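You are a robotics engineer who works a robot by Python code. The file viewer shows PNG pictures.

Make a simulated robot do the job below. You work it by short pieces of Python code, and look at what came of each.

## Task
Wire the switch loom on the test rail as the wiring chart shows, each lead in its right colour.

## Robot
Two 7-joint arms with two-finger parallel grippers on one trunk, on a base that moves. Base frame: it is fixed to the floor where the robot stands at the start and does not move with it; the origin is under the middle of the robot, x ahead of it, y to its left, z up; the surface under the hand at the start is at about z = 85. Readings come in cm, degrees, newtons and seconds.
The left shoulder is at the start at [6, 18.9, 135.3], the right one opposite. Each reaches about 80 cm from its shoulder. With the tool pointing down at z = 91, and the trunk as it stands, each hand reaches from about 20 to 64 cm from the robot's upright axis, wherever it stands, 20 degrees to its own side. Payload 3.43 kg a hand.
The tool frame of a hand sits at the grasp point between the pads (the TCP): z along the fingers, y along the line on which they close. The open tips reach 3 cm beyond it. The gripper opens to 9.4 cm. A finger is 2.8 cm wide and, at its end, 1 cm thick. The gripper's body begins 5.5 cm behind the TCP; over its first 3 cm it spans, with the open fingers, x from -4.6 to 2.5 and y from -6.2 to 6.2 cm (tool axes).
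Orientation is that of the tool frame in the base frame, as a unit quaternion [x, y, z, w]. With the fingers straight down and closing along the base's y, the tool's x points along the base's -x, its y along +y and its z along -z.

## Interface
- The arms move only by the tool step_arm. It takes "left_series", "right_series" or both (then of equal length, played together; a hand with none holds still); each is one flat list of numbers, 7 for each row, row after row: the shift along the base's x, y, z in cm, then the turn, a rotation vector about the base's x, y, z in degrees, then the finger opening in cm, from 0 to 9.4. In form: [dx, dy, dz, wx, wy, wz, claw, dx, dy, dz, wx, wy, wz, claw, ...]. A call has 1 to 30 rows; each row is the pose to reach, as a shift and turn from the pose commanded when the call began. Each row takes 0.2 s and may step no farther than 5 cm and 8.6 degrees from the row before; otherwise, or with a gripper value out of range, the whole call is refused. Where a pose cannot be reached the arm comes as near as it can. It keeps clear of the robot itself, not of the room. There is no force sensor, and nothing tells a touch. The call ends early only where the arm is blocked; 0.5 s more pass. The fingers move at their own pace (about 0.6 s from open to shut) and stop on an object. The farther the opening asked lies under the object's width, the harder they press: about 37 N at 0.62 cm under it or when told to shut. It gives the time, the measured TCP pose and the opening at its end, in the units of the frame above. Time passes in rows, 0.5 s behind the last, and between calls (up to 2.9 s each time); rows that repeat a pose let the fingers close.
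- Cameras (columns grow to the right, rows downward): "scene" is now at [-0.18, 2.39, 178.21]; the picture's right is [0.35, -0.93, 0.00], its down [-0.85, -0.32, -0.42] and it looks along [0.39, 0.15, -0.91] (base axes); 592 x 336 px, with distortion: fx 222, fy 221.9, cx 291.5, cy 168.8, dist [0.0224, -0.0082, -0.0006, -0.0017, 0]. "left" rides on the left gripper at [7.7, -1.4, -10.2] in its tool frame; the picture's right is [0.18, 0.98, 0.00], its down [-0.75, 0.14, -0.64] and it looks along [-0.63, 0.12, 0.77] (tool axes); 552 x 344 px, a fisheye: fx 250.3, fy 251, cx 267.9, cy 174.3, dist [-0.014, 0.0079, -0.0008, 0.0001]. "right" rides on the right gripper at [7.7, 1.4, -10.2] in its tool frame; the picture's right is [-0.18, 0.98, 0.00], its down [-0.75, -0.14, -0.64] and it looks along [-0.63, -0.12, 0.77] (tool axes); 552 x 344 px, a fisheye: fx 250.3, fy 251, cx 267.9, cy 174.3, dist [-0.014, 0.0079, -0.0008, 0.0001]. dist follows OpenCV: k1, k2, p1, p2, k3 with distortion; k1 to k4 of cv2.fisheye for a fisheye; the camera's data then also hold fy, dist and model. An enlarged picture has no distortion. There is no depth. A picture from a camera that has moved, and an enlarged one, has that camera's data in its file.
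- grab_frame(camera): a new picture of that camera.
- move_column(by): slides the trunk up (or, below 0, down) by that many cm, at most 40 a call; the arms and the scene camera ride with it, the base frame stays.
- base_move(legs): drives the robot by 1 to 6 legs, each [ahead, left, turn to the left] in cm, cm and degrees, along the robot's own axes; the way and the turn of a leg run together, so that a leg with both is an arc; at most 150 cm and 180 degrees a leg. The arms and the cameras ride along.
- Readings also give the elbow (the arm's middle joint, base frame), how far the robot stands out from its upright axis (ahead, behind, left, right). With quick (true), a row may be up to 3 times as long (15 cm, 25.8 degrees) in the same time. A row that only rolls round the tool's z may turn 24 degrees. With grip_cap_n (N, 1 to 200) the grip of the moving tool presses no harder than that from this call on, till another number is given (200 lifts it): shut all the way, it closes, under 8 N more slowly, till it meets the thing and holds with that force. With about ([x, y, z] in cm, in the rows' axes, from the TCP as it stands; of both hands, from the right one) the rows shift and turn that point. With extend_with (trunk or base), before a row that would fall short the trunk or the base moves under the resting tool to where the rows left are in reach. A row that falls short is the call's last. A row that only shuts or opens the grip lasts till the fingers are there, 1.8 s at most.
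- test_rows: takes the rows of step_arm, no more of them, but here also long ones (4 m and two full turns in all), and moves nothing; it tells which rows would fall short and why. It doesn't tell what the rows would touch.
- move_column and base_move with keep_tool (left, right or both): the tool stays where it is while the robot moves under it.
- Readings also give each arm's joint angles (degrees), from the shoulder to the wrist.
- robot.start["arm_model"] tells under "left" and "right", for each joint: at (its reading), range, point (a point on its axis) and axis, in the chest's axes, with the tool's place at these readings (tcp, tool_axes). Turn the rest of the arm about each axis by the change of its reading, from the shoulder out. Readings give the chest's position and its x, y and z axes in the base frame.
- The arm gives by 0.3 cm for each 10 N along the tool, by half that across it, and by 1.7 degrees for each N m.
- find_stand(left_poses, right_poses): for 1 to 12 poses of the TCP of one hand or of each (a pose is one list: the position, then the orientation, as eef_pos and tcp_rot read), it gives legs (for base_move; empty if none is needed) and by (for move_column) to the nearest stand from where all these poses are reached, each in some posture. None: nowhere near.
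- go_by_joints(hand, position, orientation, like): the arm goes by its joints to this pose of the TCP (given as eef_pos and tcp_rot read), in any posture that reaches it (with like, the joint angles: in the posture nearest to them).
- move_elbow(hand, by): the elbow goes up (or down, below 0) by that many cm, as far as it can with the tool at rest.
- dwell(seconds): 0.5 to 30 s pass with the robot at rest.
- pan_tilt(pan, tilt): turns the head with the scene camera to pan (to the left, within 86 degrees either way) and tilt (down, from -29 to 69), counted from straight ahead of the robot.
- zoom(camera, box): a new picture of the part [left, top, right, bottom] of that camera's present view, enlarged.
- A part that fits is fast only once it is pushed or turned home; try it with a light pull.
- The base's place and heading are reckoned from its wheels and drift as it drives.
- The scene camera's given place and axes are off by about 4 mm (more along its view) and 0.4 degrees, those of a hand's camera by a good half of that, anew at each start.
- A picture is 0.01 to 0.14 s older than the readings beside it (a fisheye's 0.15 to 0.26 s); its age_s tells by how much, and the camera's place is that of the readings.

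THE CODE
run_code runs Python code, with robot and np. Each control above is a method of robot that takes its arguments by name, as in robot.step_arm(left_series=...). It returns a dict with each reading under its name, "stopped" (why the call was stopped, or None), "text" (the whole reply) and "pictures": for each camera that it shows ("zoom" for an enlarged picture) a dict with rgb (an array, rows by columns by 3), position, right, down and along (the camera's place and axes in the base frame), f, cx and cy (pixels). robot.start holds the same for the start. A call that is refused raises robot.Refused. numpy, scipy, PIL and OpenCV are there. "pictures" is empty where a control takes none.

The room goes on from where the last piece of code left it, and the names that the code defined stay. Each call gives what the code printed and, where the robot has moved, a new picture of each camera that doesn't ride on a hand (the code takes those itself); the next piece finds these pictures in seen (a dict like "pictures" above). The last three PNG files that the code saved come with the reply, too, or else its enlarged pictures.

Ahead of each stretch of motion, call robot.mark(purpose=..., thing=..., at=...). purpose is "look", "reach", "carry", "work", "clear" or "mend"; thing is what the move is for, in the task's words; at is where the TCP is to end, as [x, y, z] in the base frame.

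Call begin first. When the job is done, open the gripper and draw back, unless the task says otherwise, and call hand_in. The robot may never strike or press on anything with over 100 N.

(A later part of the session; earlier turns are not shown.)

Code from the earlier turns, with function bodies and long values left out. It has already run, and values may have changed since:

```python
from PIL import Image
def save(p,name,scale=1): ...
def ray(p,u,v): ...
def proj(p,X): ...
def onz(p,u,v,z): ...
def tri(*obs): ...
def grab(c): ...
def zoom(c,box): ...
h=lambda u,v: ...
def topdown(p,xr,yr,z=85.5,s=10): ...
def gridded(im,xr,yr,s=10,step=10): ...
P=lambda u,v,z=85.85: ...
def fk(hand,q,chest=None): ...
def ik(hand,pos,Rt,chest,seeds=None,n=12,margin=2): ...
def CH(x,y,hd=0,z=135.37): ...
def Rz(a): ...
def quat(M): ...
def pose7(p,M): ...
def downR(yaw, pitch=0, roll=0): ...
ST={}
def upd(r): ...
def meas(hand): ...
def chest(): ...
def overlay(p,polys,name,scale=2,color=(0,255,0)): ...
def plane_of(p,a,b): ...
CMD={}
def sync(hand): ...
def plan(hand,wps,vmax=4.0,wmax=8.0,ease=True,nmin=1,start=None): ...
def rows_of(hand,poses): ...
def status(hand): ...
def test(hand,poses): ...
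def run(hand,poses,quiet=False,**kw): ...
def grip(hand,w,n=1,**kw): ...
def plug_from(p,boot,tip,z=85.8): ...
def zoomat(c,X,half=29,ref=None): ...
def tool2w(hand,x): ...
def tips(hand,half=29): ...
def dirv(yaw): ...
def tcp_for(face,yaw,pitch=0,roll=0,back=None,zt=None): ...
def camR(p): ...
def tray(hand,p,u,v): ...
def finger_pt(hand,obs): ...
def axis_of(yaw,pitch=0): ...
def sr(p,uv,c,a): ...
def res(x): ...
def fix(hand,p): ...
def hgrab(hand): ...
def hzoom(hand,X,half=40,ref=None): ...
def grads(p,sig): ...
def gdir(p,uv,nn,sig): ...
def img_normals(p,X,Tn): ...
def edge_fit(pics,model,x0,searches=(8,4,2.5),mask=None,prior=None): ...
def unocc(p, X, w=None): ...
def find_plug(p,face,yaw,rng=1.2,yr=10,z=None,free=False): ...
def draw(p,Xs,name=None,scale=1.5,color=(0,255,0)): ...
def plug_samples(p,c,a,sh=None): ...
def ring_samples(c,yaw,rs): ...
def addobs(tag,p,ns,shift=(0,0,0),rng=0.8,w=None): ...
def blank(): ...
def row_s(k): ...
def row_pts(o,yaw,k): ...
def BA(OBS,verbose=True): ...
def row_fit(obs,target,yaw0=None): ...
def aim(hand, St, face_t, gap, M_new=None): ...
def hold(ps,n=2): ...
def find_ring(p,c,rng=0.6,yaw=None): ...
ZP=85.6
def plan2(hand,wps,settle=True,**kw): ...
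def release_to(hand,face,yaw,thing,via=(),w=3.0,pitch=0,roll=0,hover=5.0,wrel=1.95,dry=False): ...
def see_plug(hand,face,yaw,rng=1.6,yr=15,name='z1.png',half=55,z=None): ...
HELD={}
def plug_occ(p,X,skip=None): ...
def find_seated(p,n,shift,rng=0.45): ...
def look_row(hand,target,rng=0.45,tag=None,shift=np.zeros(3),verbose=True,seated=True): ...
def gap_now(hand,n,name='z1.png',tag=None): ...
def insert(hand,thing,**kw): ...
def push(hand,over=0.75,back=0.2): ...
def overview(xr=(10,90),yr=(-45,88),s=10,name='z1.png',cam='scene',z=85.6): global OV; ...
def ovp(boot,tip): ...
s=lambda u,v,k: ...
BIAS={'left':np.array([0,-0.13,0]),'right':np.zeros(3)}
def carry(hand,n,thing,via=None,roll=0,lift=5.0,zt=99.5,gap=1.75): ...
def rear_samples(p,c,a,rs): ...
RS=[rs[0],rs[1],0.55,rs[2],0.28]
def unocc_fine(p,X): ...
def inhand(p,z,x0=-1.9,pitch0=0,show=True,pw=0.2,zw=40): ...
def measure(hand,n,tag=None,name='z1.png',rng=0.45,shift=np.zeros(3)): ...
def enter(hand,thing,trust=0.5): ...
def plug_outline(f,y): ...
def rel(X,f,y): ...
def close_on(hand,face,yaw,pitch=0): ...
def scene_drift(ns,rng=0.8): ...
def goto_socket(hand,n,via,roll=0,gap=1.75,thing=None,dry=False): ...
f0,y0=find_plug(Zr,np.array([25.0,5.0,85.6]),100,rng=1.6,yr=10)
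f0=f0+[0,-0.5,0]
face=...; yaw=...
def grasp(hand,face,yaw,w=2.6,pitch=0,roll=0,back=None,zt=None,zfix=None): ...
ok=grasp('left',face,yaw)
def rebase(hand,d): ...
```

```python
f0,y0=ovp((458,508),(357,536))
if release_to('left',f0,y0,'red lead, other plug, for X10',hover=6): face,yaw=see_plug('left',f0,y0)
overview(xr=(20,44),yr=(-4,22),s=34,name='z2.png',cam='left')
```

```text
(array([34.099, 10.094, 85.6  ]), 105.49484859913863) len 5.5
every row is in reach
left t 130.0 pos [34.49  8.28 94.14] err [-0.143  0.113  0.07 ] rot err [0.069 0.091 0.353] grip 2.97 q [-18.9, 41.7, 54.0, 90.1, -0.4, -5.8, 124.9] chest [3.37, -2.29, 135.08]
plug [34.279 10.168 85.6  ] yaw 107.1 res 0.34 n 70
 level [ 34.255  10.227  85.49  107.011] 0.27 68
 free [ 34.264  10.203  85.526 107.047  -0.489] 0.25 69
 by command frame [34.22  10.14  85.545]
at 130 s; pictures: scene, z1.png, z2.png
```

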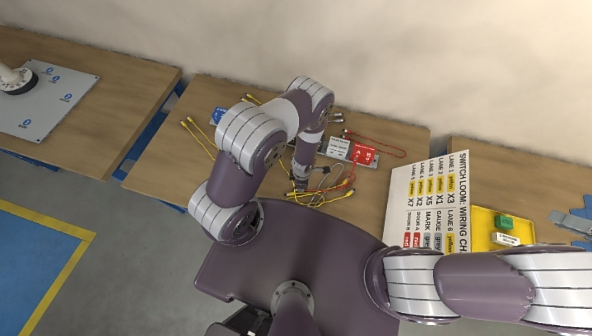

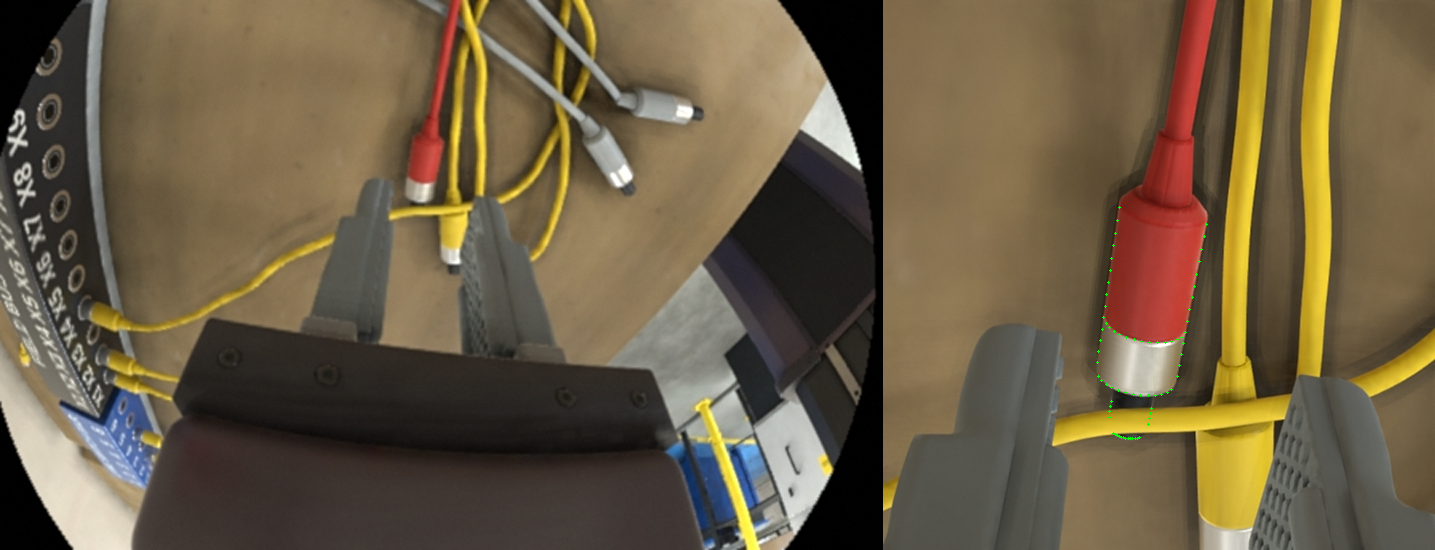

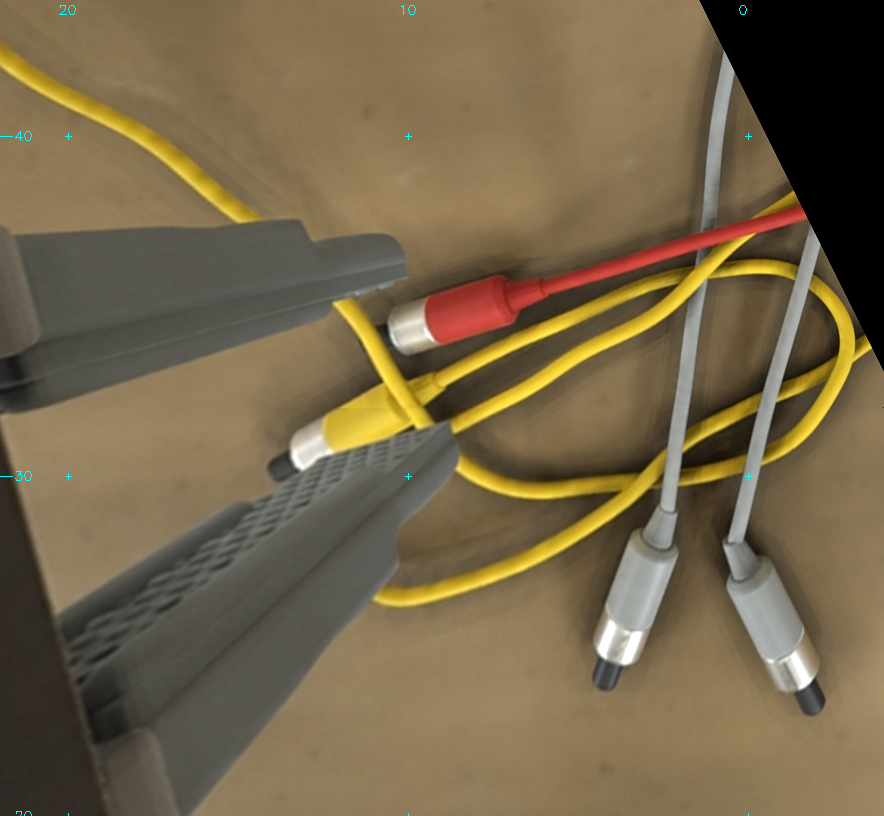

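```python
ok=grasp('left',face,yaw,w=2.3,zt=2.55,back=2.05,zfix=85.58)
if ok:
    p0,M0,_=CMD['left']; d=dirv(yaw)
    via=[(p0-1.8*d+[0,0,1.5],M0),(p0-2.5*d+[1,0,7],M0),(np.array([43,7.5,99.]),downR(50))]
    if goto_socket('left','X10',via,thing='red plug to X10'): measure('left','X10','C_3',rng=0.5)
```

```text
plug [34.161 10.284 85.6  ] yaw 109.5 res 0.38 n 53
 before closing: face in tool [-2.106  0.045  2.741] axis [-0.999  0.045  0.004] z at grip 2.732 res 0.29 n 52
NOT CLOSING
at 131 s; pictures: scene, z1.png
```

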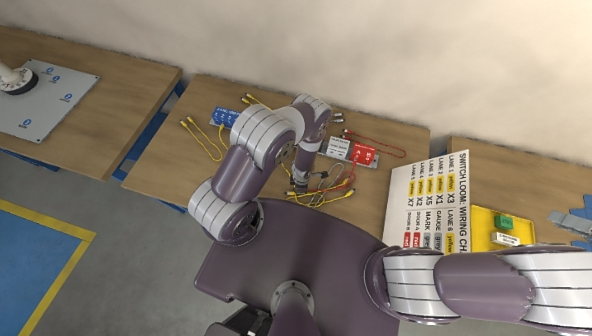

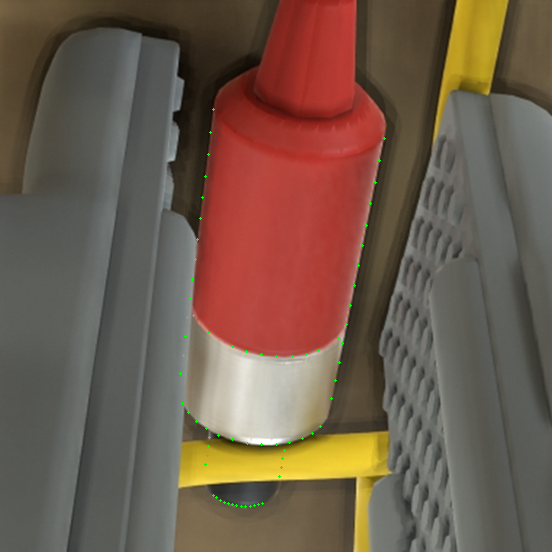

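```python
def full_samples(p,c,a):
    X1,T1=plug_samples(p,c,a); X2,T2=rear_samples(p,c,a,RS); return np.r_[X1,X2],np.r_[T1,T2]
def fit_between(hand,face,yaw):
    A1=hzoom(hand,np.array(face)-1.8*dirv(yaw),48); A1['w']=ST[hand+'_gripper_width']
    f,y=find_plug(A1,face,yaw,rng=0.5,yr=5)
    x,e,n=edge_fit([A1],lambda p,x:full_samples(p,x[:3],axis_of(x[3])),[*f,y],searches=(7,5,3,2.5),mask=unocc,prior=lambda x:[(x[2]-f[2])*2])
    ft=(x[:3]-A1['T'])@A1['Rt']; at=A1['Rt'].T@dirv(x[3]); zc=ft[2]-at[2]*ft[0]/at[0]+0.03
    print(' before closing: face in tool',ft,'axis',at,'z at grip %.3f res %.2f n %d'%(zc,e,n))
    return ft,zc,e,n,draw(A1,[full_samples(A1,x[:3],dirv(x[3]))[0]],scale=1)
def close_on(hand,face,yaw,pitch=0,zmax=2.68):
    ft,zc,e,n,i1=fit_between(hand,face,yaw)
    if abs(ft[1])>0.55 or n<25 or e>0.6 or zc>zmax or ft[0]>-1.72:
        Image.fromarray(i1).save('z1.png'); print('NOT CLOSING'); return False
    grip(hand,0.0,grip_cap_n=40)
    HELD[hand]=dict(z=zc,pitch=pitch,x=ft[0]/np.cos(np.radians(pitch)),img=i1)
    return 1.25<ST[hand+'_gripper_width']<1.5
ft,zc,e,n,i1=fit_between('left',face,yaw); Image.fromarray(i1).save('z1.png'); status('left')
```

```text
plug [34.167 10.283 85.6  ] yaw 109.4 res 0.29 n 52
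 before closing: face in tool [-2.125  0.05   2.767] axis [-0.999  0.046  0.004] z at grip 2.788 res 0.26 n 87
left t 131.3 pos [34.77  8.2  88.36] err [-0.05   0.021  0.23 ] rot err [-0.072  0.481 -0.178] grip 2.22 q [-18.5, 54.6, 53.1, 79.2, -1.9, -6.6, 127.1] chest [3.19, -2.23, 135.04]
at 131 s; pictures: z1.png
```

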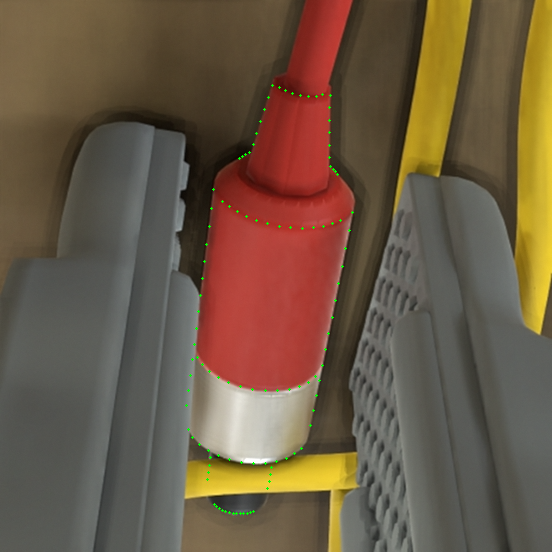

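```python
p0,M0,_=CMD['left']
run('left',[(p0-[0,0,0.08],M0,1.8),(p0-[0,0,0.08],M0,0.0),(p0-[0,0,0.08],M0,0.0),(p0-[0,0,0.08],M0,0.0)],grip_cap_n=40)
B1=hzoom('left',tool2w('left',[-0.7,0,2.6]),50); c,a,X=inhand(B1,2.7,-2.1,zw=1); draw(B1,[X],'z1.png',1.3)
```

```text
left t 132.8 pos [34.72  8.08 88.42] err [-0.1   -0.099  0.37 ] rot err [-0.164  0.549 -0.178] grip 1.37 q [-18.3, 54.7, 53.1, 79.4, -3.7, -6.8, 128.6] chest [3.22, -2.39, 135.11]
 in hand: face x -2.037 y -0.016 z 2.710 yaw -0.49 pitch -1.45 tip [-3.236 -0.043  2.792] res 0.29 n 60
at 133 s; pictures: scene, z1.png
```

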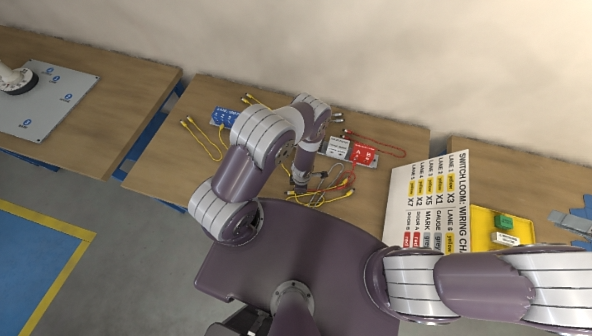

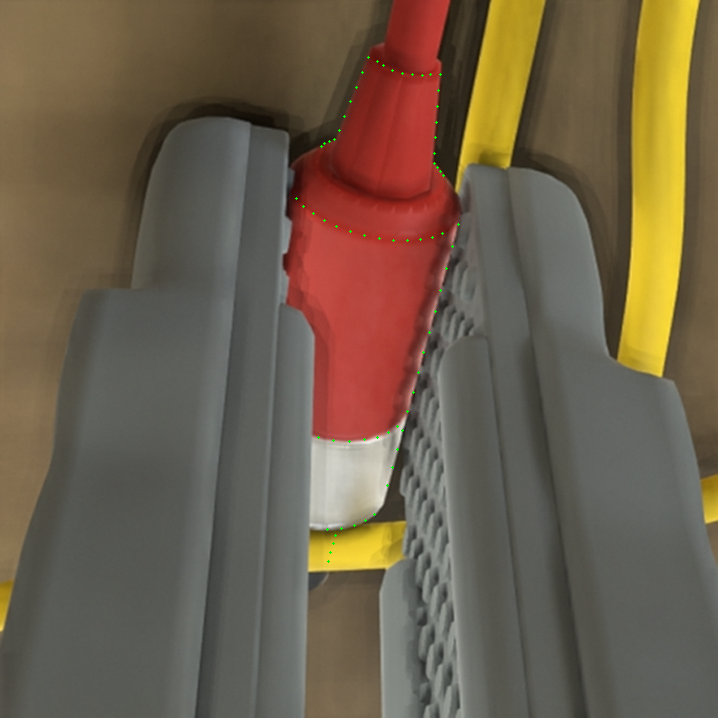

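```python
HELD['left']=dict(z=2.73,pitch=0,x=-2.05)
p0,M0,_=CMD['left']; d=dirv(yaw)
via=[(p0-0.3*d+[0,0,0.9],M0),(p0-2.0*d+[0,0,2.2],M0),(p0-2.5*d+[1,0,7],M0),(np.array([43,7.5,99.]),downR(50))]
if goto_socket('left','X10',via,thing='red plug to X10'): measure('left','X10','C_3',rng=0.5)
```

```text
every row is in reach
left t 137.1 pos [51.3   7.57 91.99] err [-0.025  0.081 -0.01 ] rot err [0.229 0.007 0.199] grip 1.37 q [-12.5, 84.9, -10.7, 89.5, -0.4, 16.2, 16.5] chest [3.34, -2.26, 135.26]
 row ['GAUGE', 'X7', 'MARK', 'X6', 'X5', 'X4', 'A'] res [0.1 0.2 0.1 0.2 0.3 0.5 0.7] S [55.213  7.723 89.218  3.751 -0.032] sd [0.002 0.002 0.002]
 socket in tool [-3.821 -0.169  2.791] axis [-1.    -0.001  0.001]
 in hand: face x -2.067 y -0.012 z 2.752 yaw 0.34 pitch -0.77 tip [-3.267  0.007  2.796] res 0.54 n 62
 pin to hole: along 0.539, across [ 0.    -0.176 -0.031]
at 137 s; pictures: scene, z1.png
```

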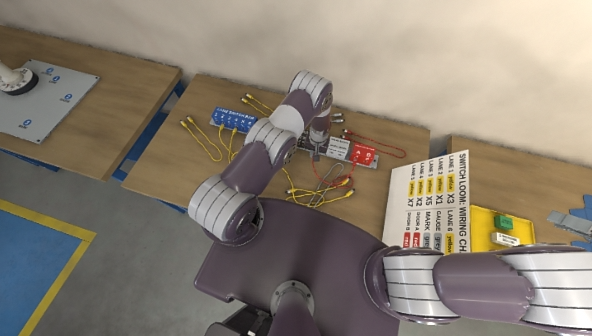

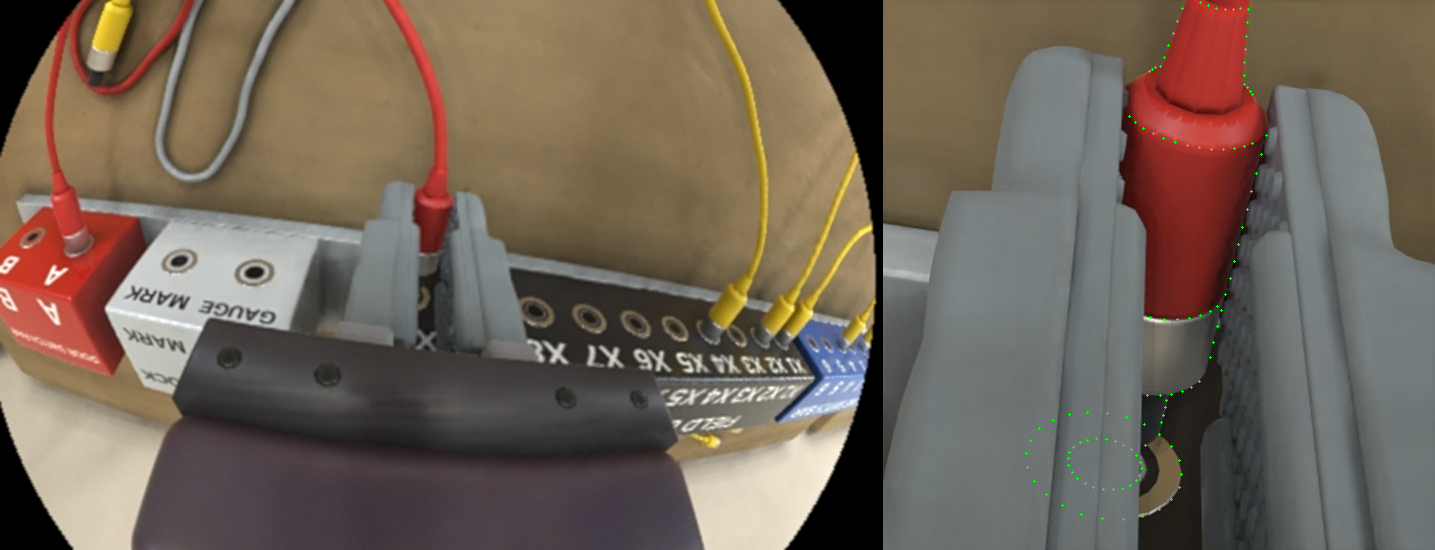

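```python
insert('left','red plug into X10')
overview(xr=(18,62),yr=(-28,30),s=19,name='z2.png')
```

```text
lateral [ 0.011 -0.166  0.031] turn [0. 0. 0.]
 gap 0.897 across [-0.     0.004  0.009] socket in tool [-2.979  0.003  2.812]
left t 140.1 pos [52.95  7.5  92.14] err [0.079 0.079 0.11 ] rot err [ 0.126 -0.34   0.199] grip 1.37 q [-12.2, 86.4, -11.4, 85.1, -0.6, 19.5, 16.3] chest [3.49, -2.27, 135.21]
 gap -0.003 across [-0.     0.    -0.005] socket in tool [-2.079  0.001  2.8  ]
 SEATED X10
at 140 s; pictures: scene, z1.png, z2.png
```

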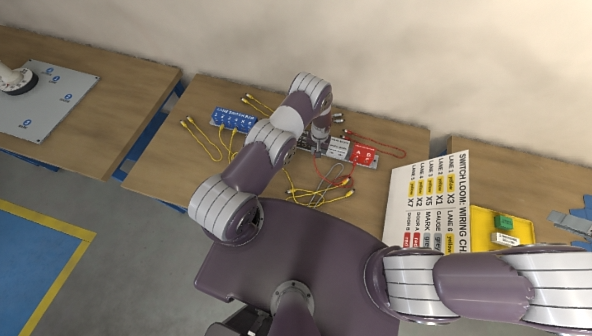

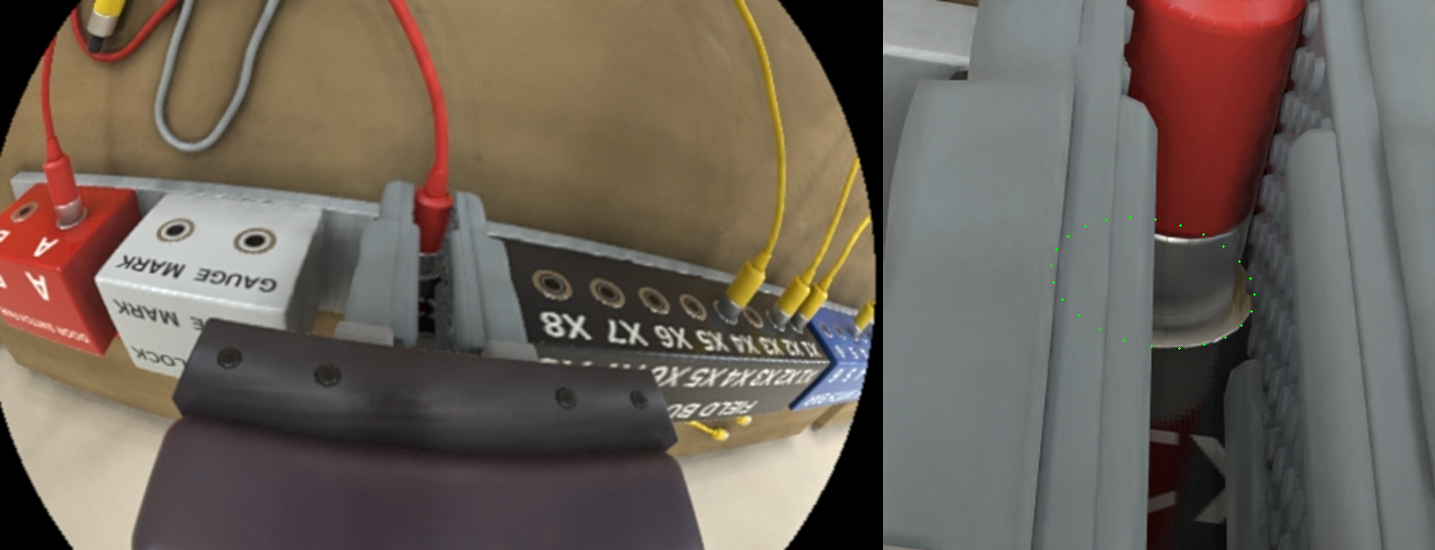

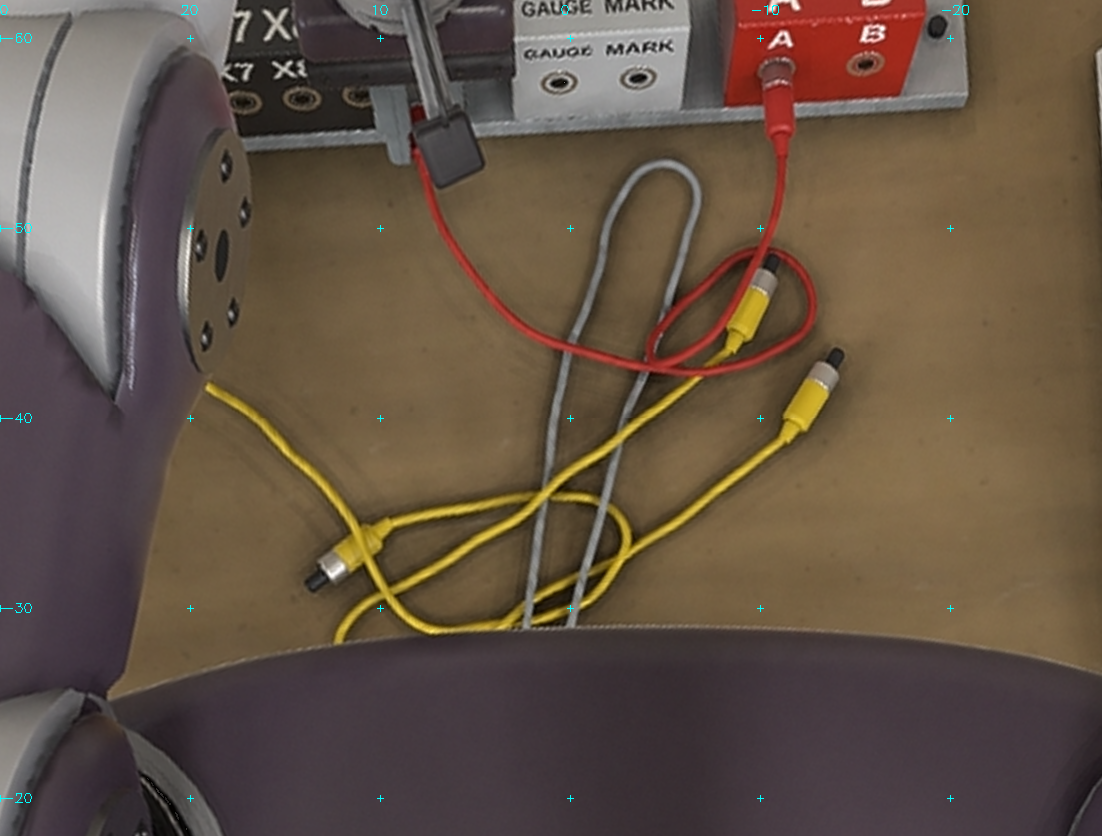

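```python
OV=((20,44),(-4,22),34,85.6)
f0,y0=ovp((737,542),(815,712)); fG,yG=ovp((662,512),(603,690))
if release_to('left',f0,y0,'grey lead for GAUGE'): face,yaw=see_plug('left',f0,y0)
```

```text
(array([24.105, -1.491, 85.6  ]), -155.35322914806883) len 5.5
(array([24.805,  3.9  , 85.6  ]), 161.66167128703017) len 5.5
every row is in reach
left t 145.9 pos [25.84 -0.66 93.09] err [-0.082 -0.003  0.02 ] rot err [ 0.049 -0.224 -0.049] grip 2.99 q [-46.7, 68.5, 13.2, 120.5, 0.8, -22.4, -109.6] chest [3.36, -2.24, 135.38]
plug [23.8   -1.339 85.6  ] yaw -154.7 res 0.35 n 75
 level [  23.855   -1.31    85.701 -154.665] 0.26 72
 free [  23.864   -1.305   85.715 -154.644   -0.197] 0.26 73
 by command frame [23.961 -1.331 85.572]
at 146 s; pictures: scene, z1.png
```

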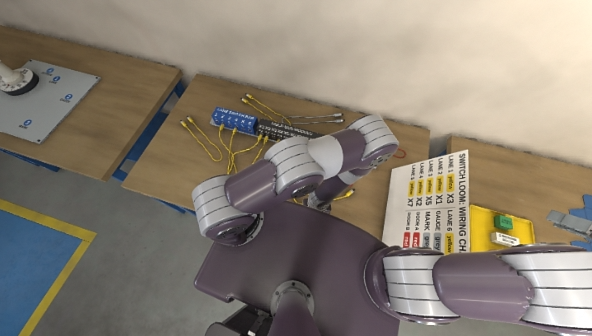

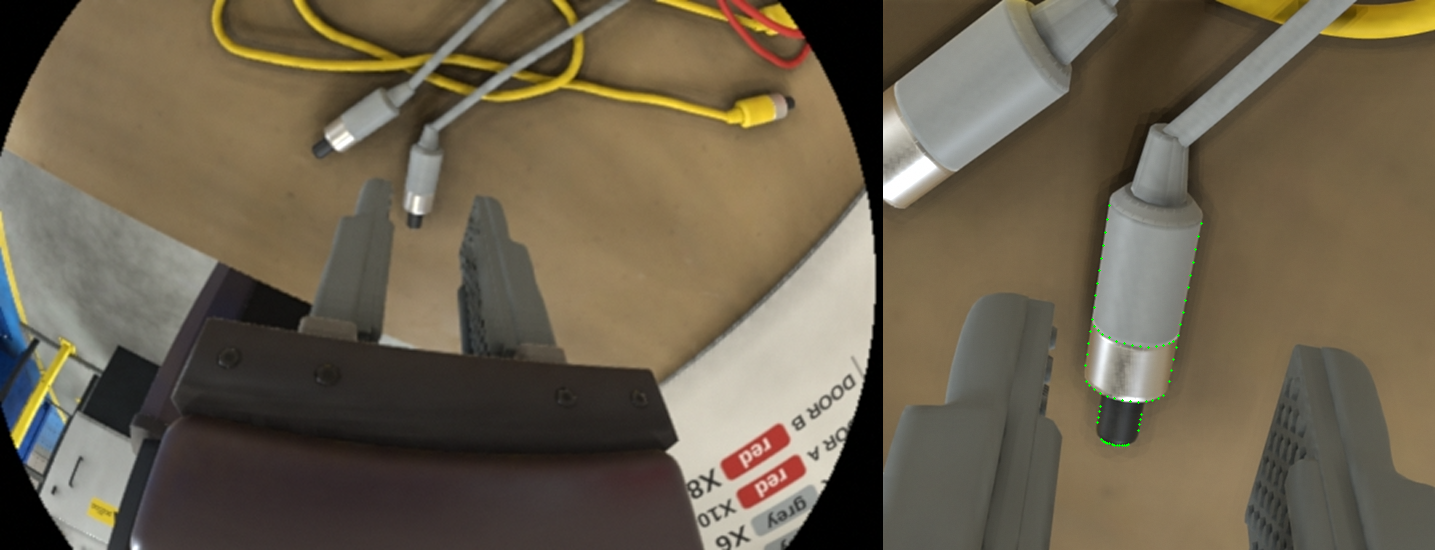

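```python
ok=grasp('left',face,yaw,w=2.5)
if ok:
    p0,M0,_=CMD['left']
    via=[(p0+[0.3,0,5],M0),(np.array([33,-5,100.]),downR(-95)),(np.array([43,-4,100.]),downR(-35))]
    if goto_socket('left','GAUGE',via,thing='grey plug to GAUGE'): measure('left','GAUGE','C_4',rng=0.5)
```

```text
plug [23.914 -1.392 85.6  ] yaw -154.1 res 0.27 n 73
 before closing: face in tool [-2.023  0.06   2.516] axis [-1.     0.009 -0.001] z at grip 2.547 res 0.30 n 107
left t 148.2 pos [25.78 -0.42 88.17] err [0.011 0.055 0.109] rot err [0.112 0.025 0.096] grip 1.36 q [-46.2, 81.7, 7.3, 115.0, 0.0, -24.1, -108.6] chest [3.41, -2.46, 135.69]
every row is in reach
left t 154.6 pos [51.75  0.4  92.  ] err [-0.053 -0.105  0.183] rot err [ 0.236 -0.222 -0.149] grip 1.36 q [-21.3, 86.1, -7.0, 78.9, -0.5, 21.8, 25.1] chest [3.42, -2.27, 135.82]
 row ['X10', 'X9', 'A', 'X8', 'B', 'X7', 'X6'] res [0.5 0.1 0.7 0.1 0.2 0.1 0.1] S [55.584  0.84  89.327  3.779 -0.138] sd [0.002 0.003 0.002]
 socket in tool [-3.779  0.053  2.714] axis [-1.     0.004  0.003]
 in hand: face x -1.996 y -0.021 z 2.508 yaw -0.45 pitch -0.86 tip [-3.196 -0.046  2.556] res 0.32 n 69
 pin to hole: along 0.569, across [0.001 0.096 0.131]
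at 155 s; pictures: scene, z1.png
```

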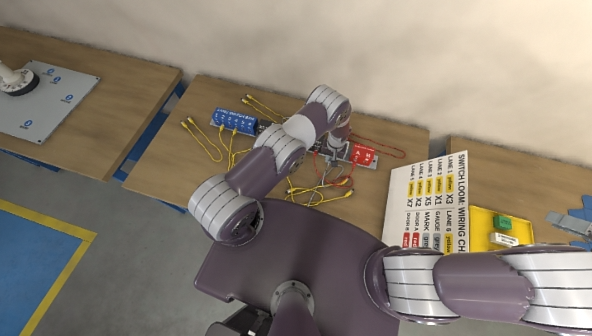

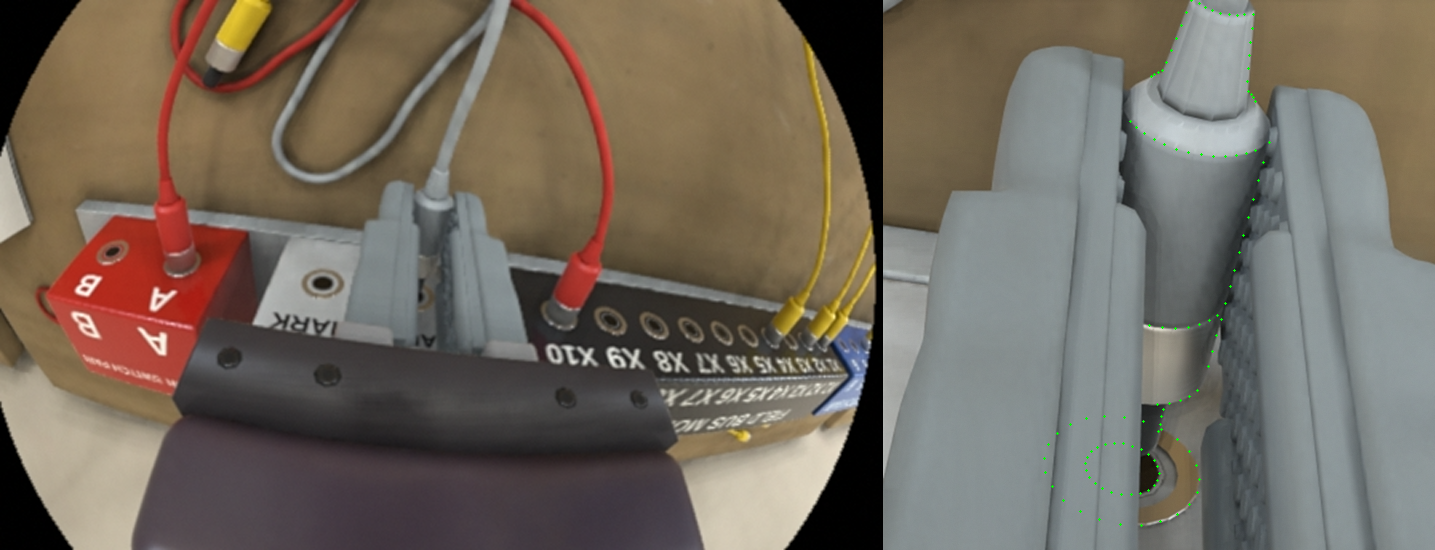

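```python
insert('left','grey plug into GAUGE')
overview(xr=(12,56),yr=(-20,24),s=22,name='z2.png',cam='right')
```

```text
lateral [-0.006  0.079 -0.131] turn [0. 0. 0.]
 gap 0.923 across [-0.     0.012  0.023] socket in tool [-2.934 -0.027  2.584]
left t 157.6 pos [53.45  0.41 92.05] err [ 0.087 -0.279  0.367] rot err [ 0.351 -0.218  0.084] grip 1.36 q [-20.4, 88.5, -8.0, 73.7, -0.5, 25.6, 24.6] chest [3.42, -2.35, 135.7]
 gap 0.025 across [-0.     0.02   0.013] socket in tool [-2.035 -0.017  2.575]
 SEATED GAUGE
at 158 s; pictures: scene, z1.png, z2.png
```

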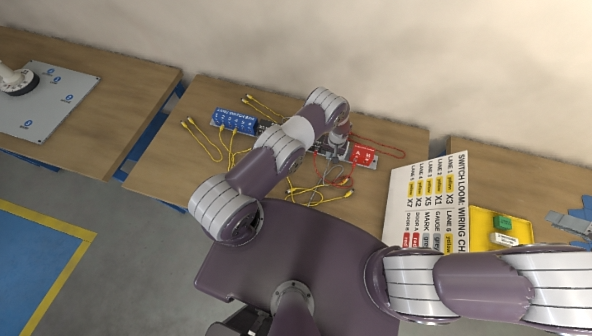

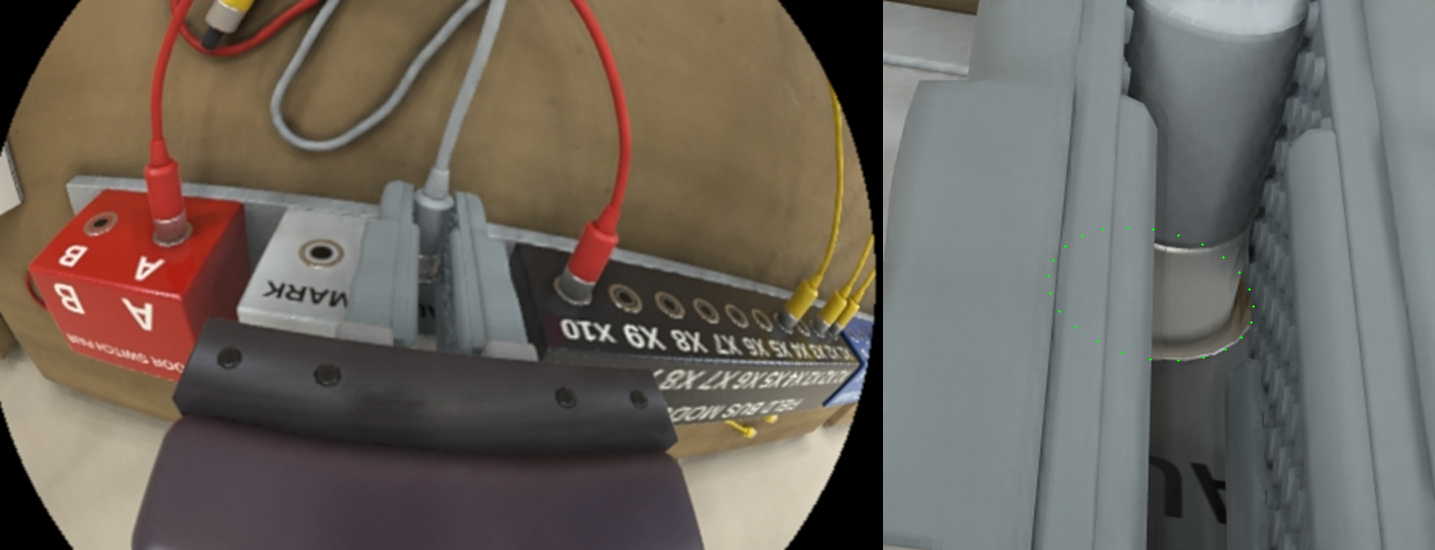

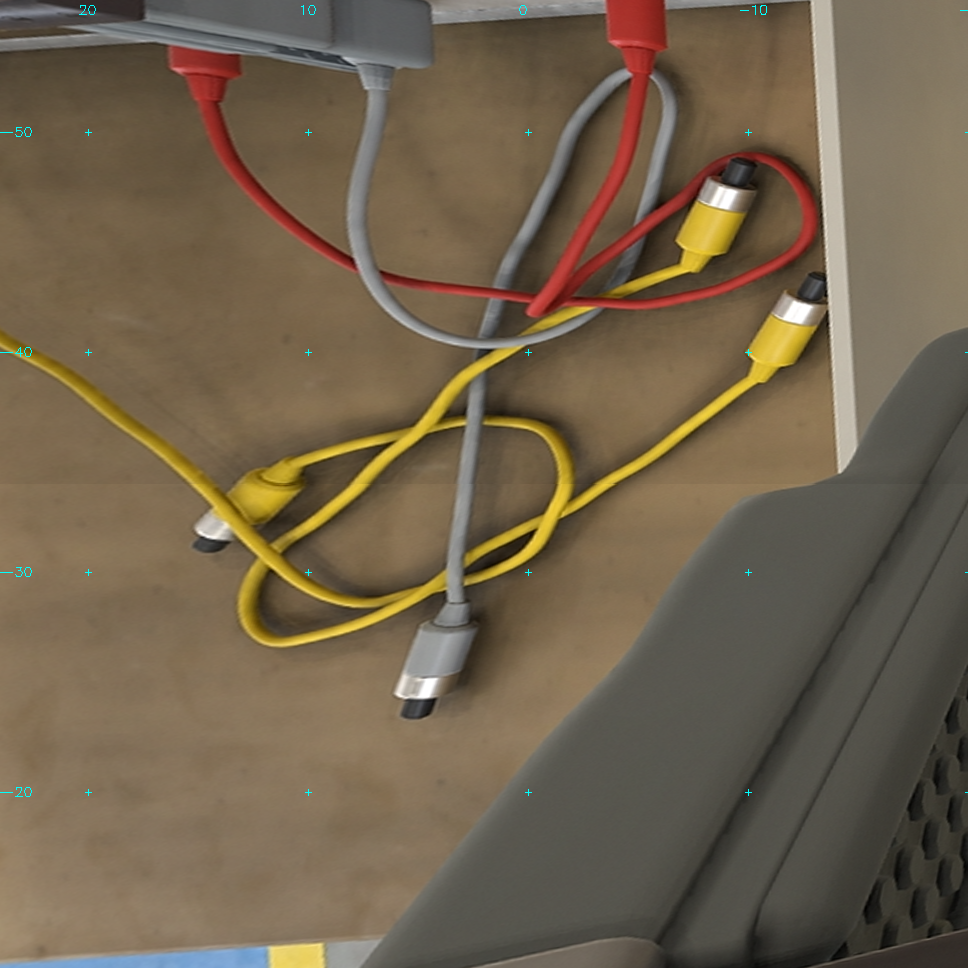

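```python
via=[(np.array([44,1,98.5]),downR(-60)),(np.array([33,2.5,97.5]),downR(-135))]
if release_to('left',fG,yG,'grey lead, other plug, for X9',via=via): face,yaw=see_plug('left',fG,yG)
```

```text
every row is in reach
left t 164.4 pos [26.7   3.31 93.23] err [-0.003  0.039  0.16 ] rot err [0.    0.    0.036] grip 2.96 q [-37.8, 70.9, 16.9, 118.8, -0.1, -26.8, -160.6] chest [3.39, -2.38, 137.13]
plug [24.681  4.258 85.6  ] yaw 159.1 res 0.29 n 71
 level [ 24.723   4.249  85.67  159.121] 0.19 72
 free [ 24.719   4.25   85.662 159.114   0.036] 0.23 72
 by command frame [24.718  4.208 85.459]
at 164 s; pictures: scene, z1.png
```

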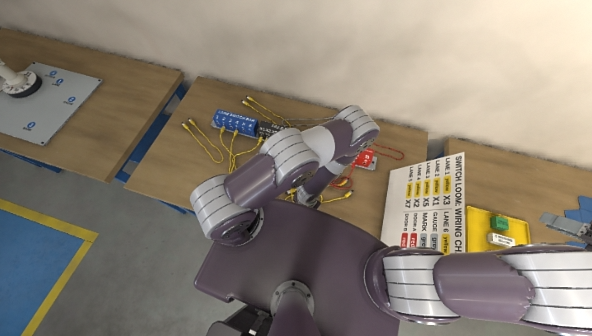

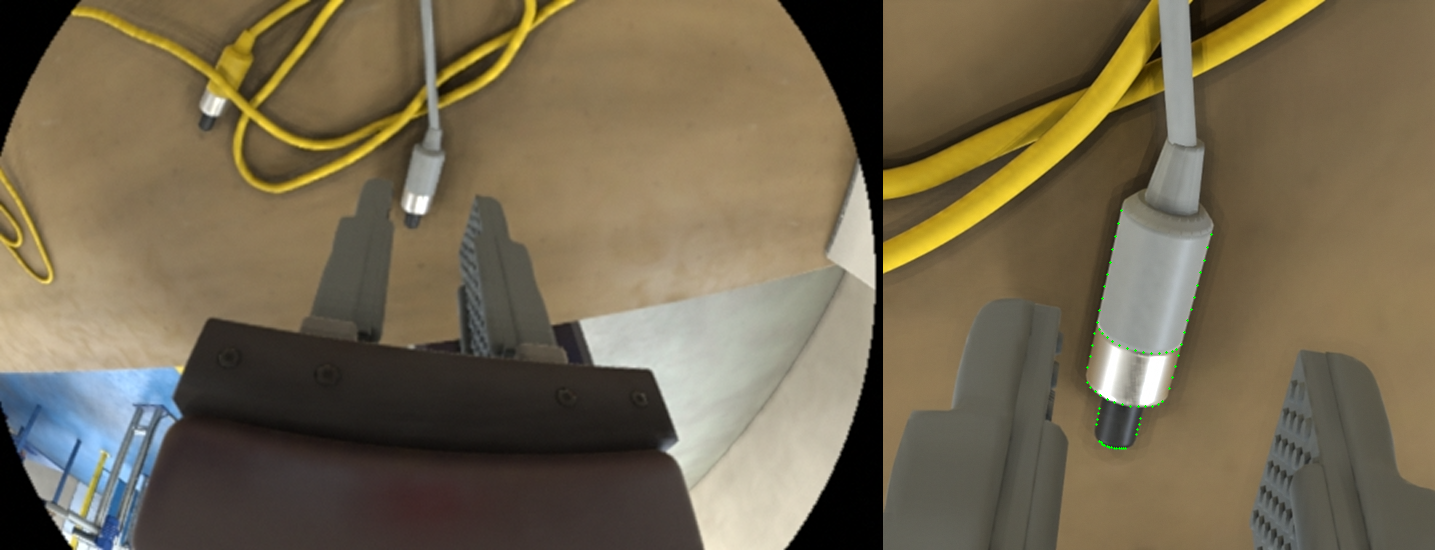

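```python
ok=grasp('left',face,yaw,w=2.3,back=1.95)
if ok:
    p0,M0,_=CMD['left']
    via=[(p0+[0.3,0,5],M0),(np.array([33,3,100.]),downR(-130)),(np.array([43,7,100.]),downR(-50))]
    if goto_socket('left','X9',via,thing='grey plug to X9'): measure('left','X9','C_5',rng=0.5)
```

```text
plug [24.945  4.398 85.6  ] yaw 159.1 res 0.27 n 63
 before closing: face in tool [-1.786 -0.014  2.498] axis [-1.    -0.002  0.002] z at grip 2.525 res 0.25 n 103
left t 166.4 pos [26.43  3.42 88.18] err [-0.11  -0.093  0.157] rot err [-0.205  0.154  0.013] grip 1.38 q [-37.4, 80.1, 17.4, 109.5, -0.6, -27.2, -163.3] chest [3.38, -2.39, 137.13]
every row is in reach
left t 173.5 pos [51.37 10.42 91.99] err [-0.024 -0.08   0.195] rot err [ 0.347 -0.103  0.084] grip 1.39 q [-8.8, 83.6, -1.3, 82.0, -0.5, 15.6, 12.8] chest [3.53, -2.22, 137.05]
 row ['X6', 'GAUGE', 'X5', 'MARK', 'X4'] res [0.2 1.8 0.1 0.2 0.7] S [54.935 10.764 89.142  3.602 -0.132] sd [0.002 0.006 0.002]
 socket in tool [-3.44  -0.017  2.677] axis [-1.    -0.003  0.001]
 in hand: face x -1.792 y -0.015 z 2.521 yaw -0.30 pitch -0.70 tip [-2.991 -0.03   2.558] res 0.44 n 56
 pin to hole: along 0.434, across [0.    0.015 0.094]
at 174 s; pictures: scene, z1.png
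```

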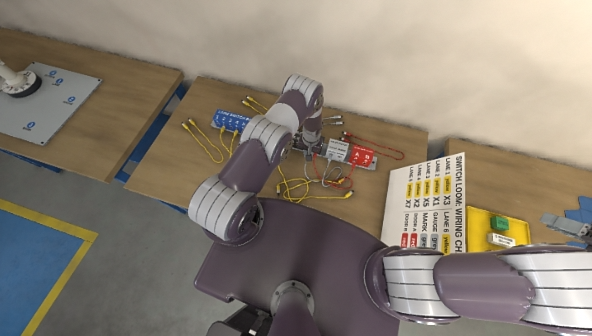

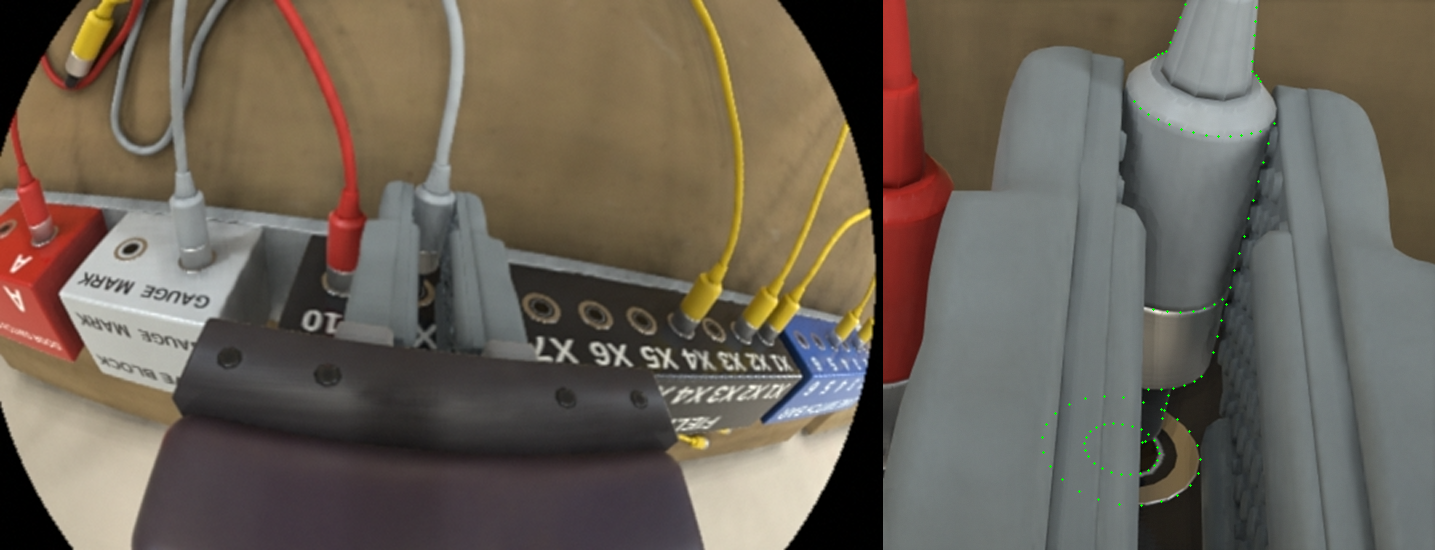

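```python
insert('left','grey plug into X9')
overview(xr=(16,56),yr=(-20,26),s=22,name='z2.png')
```

```text
lateral [-0.     0.006 -0.094] turn [0. 0. 0.]
 gap 0.900 across [-0.     0.018 -0.005] socket in tool [-2.706 -0.008  2.561]
left t 176.7 pos [53.   10.6  91.91] err [0.175 0.004 0.209] rot err [ 0.344  0.011 -0.031] grip 1.39 q [-8.4, 85.3, -2.4, 77.9, -0.7, 19.1, 12.6] chest [3.47, -2.33, 137.14]
 gap 0.019 across [-0.     0.016  0.004] socket in tool [-1.826 -0.008  2.572]
 SEATED X9
at 177 s; pictures: scene, z1.png, z2.png
```

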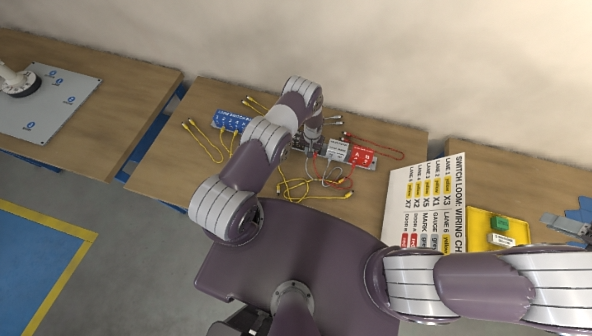

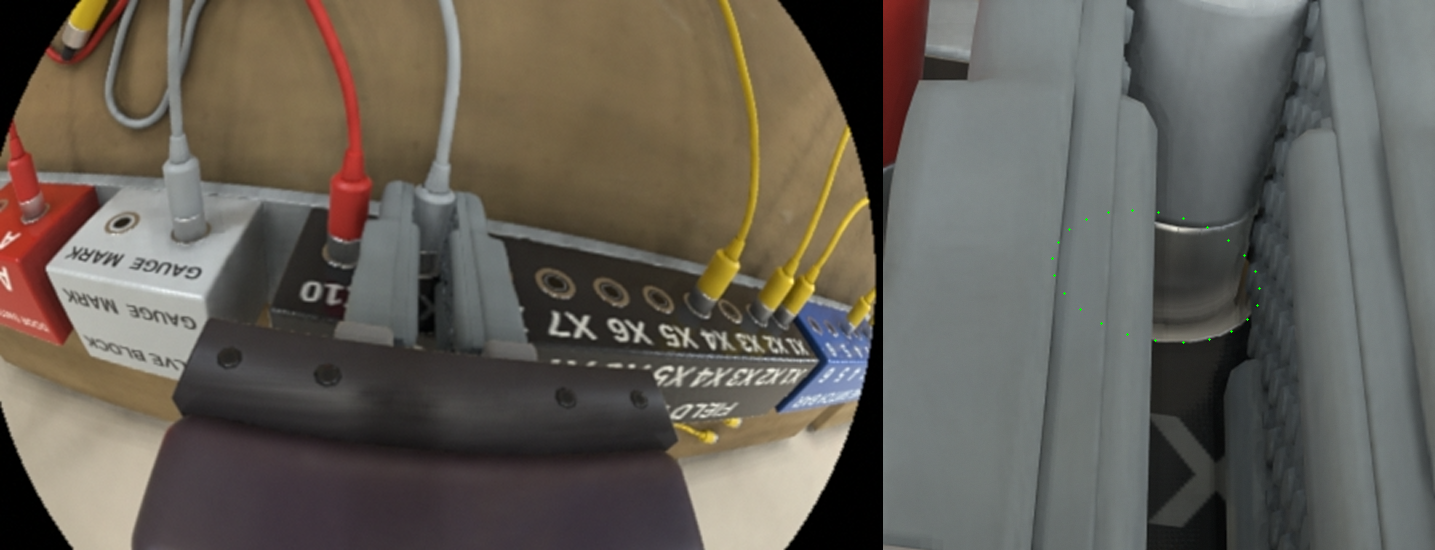

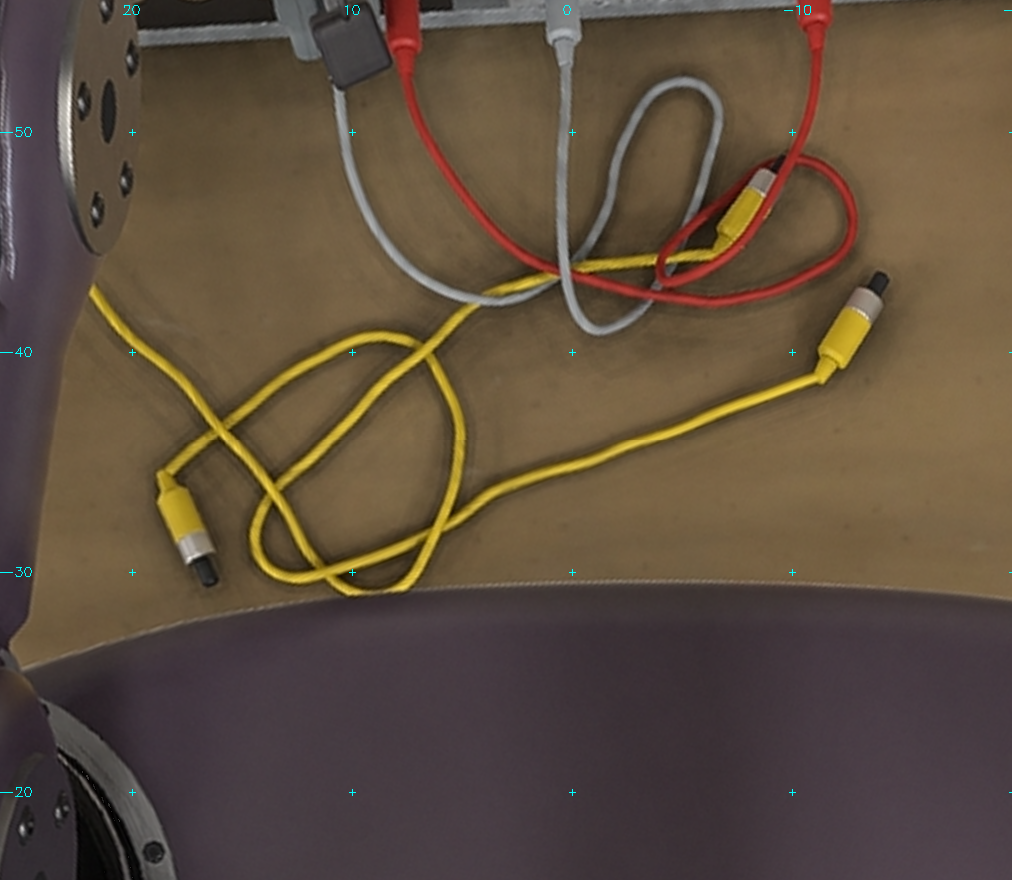

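```python
f0,y0=ovp((162,472),(211,584))
via=[(np.array([43,14,98.5]),downR(-70))]
if release_to('left',f0,y0,'yellow lead, other plug, for LANE 6',via=via): face,yaw=see_plug('left',f0,y0)
```

```text
(array([30.534, 16.881, 85.6  ]), -156.37062226934316) len 5.6
every row is in reach
left t 182.7 pos [32.36 17.48 93.23] err [-0.006 -0.203  0.16 ] rot err [-0.112 -0.023 -0.088] grip 2.88 q [2.0, 64.7, 28.5, 108.8, -0.4, -22.0, -158.3] chest [3.39, -2.29, 137.64]
plug [30.423 16.952 85.6  ] yaw -156.5 res 0.29 n 75
 level [  30.456   16.967   85.661 -156.535] 0.24 75
 free [  30.465   16.972   85.676 -156.52    -0.155] 0.24 75
 by command frame [30.441 16.969 85.487]
at 183 s; pictures: scene, z1.png
```

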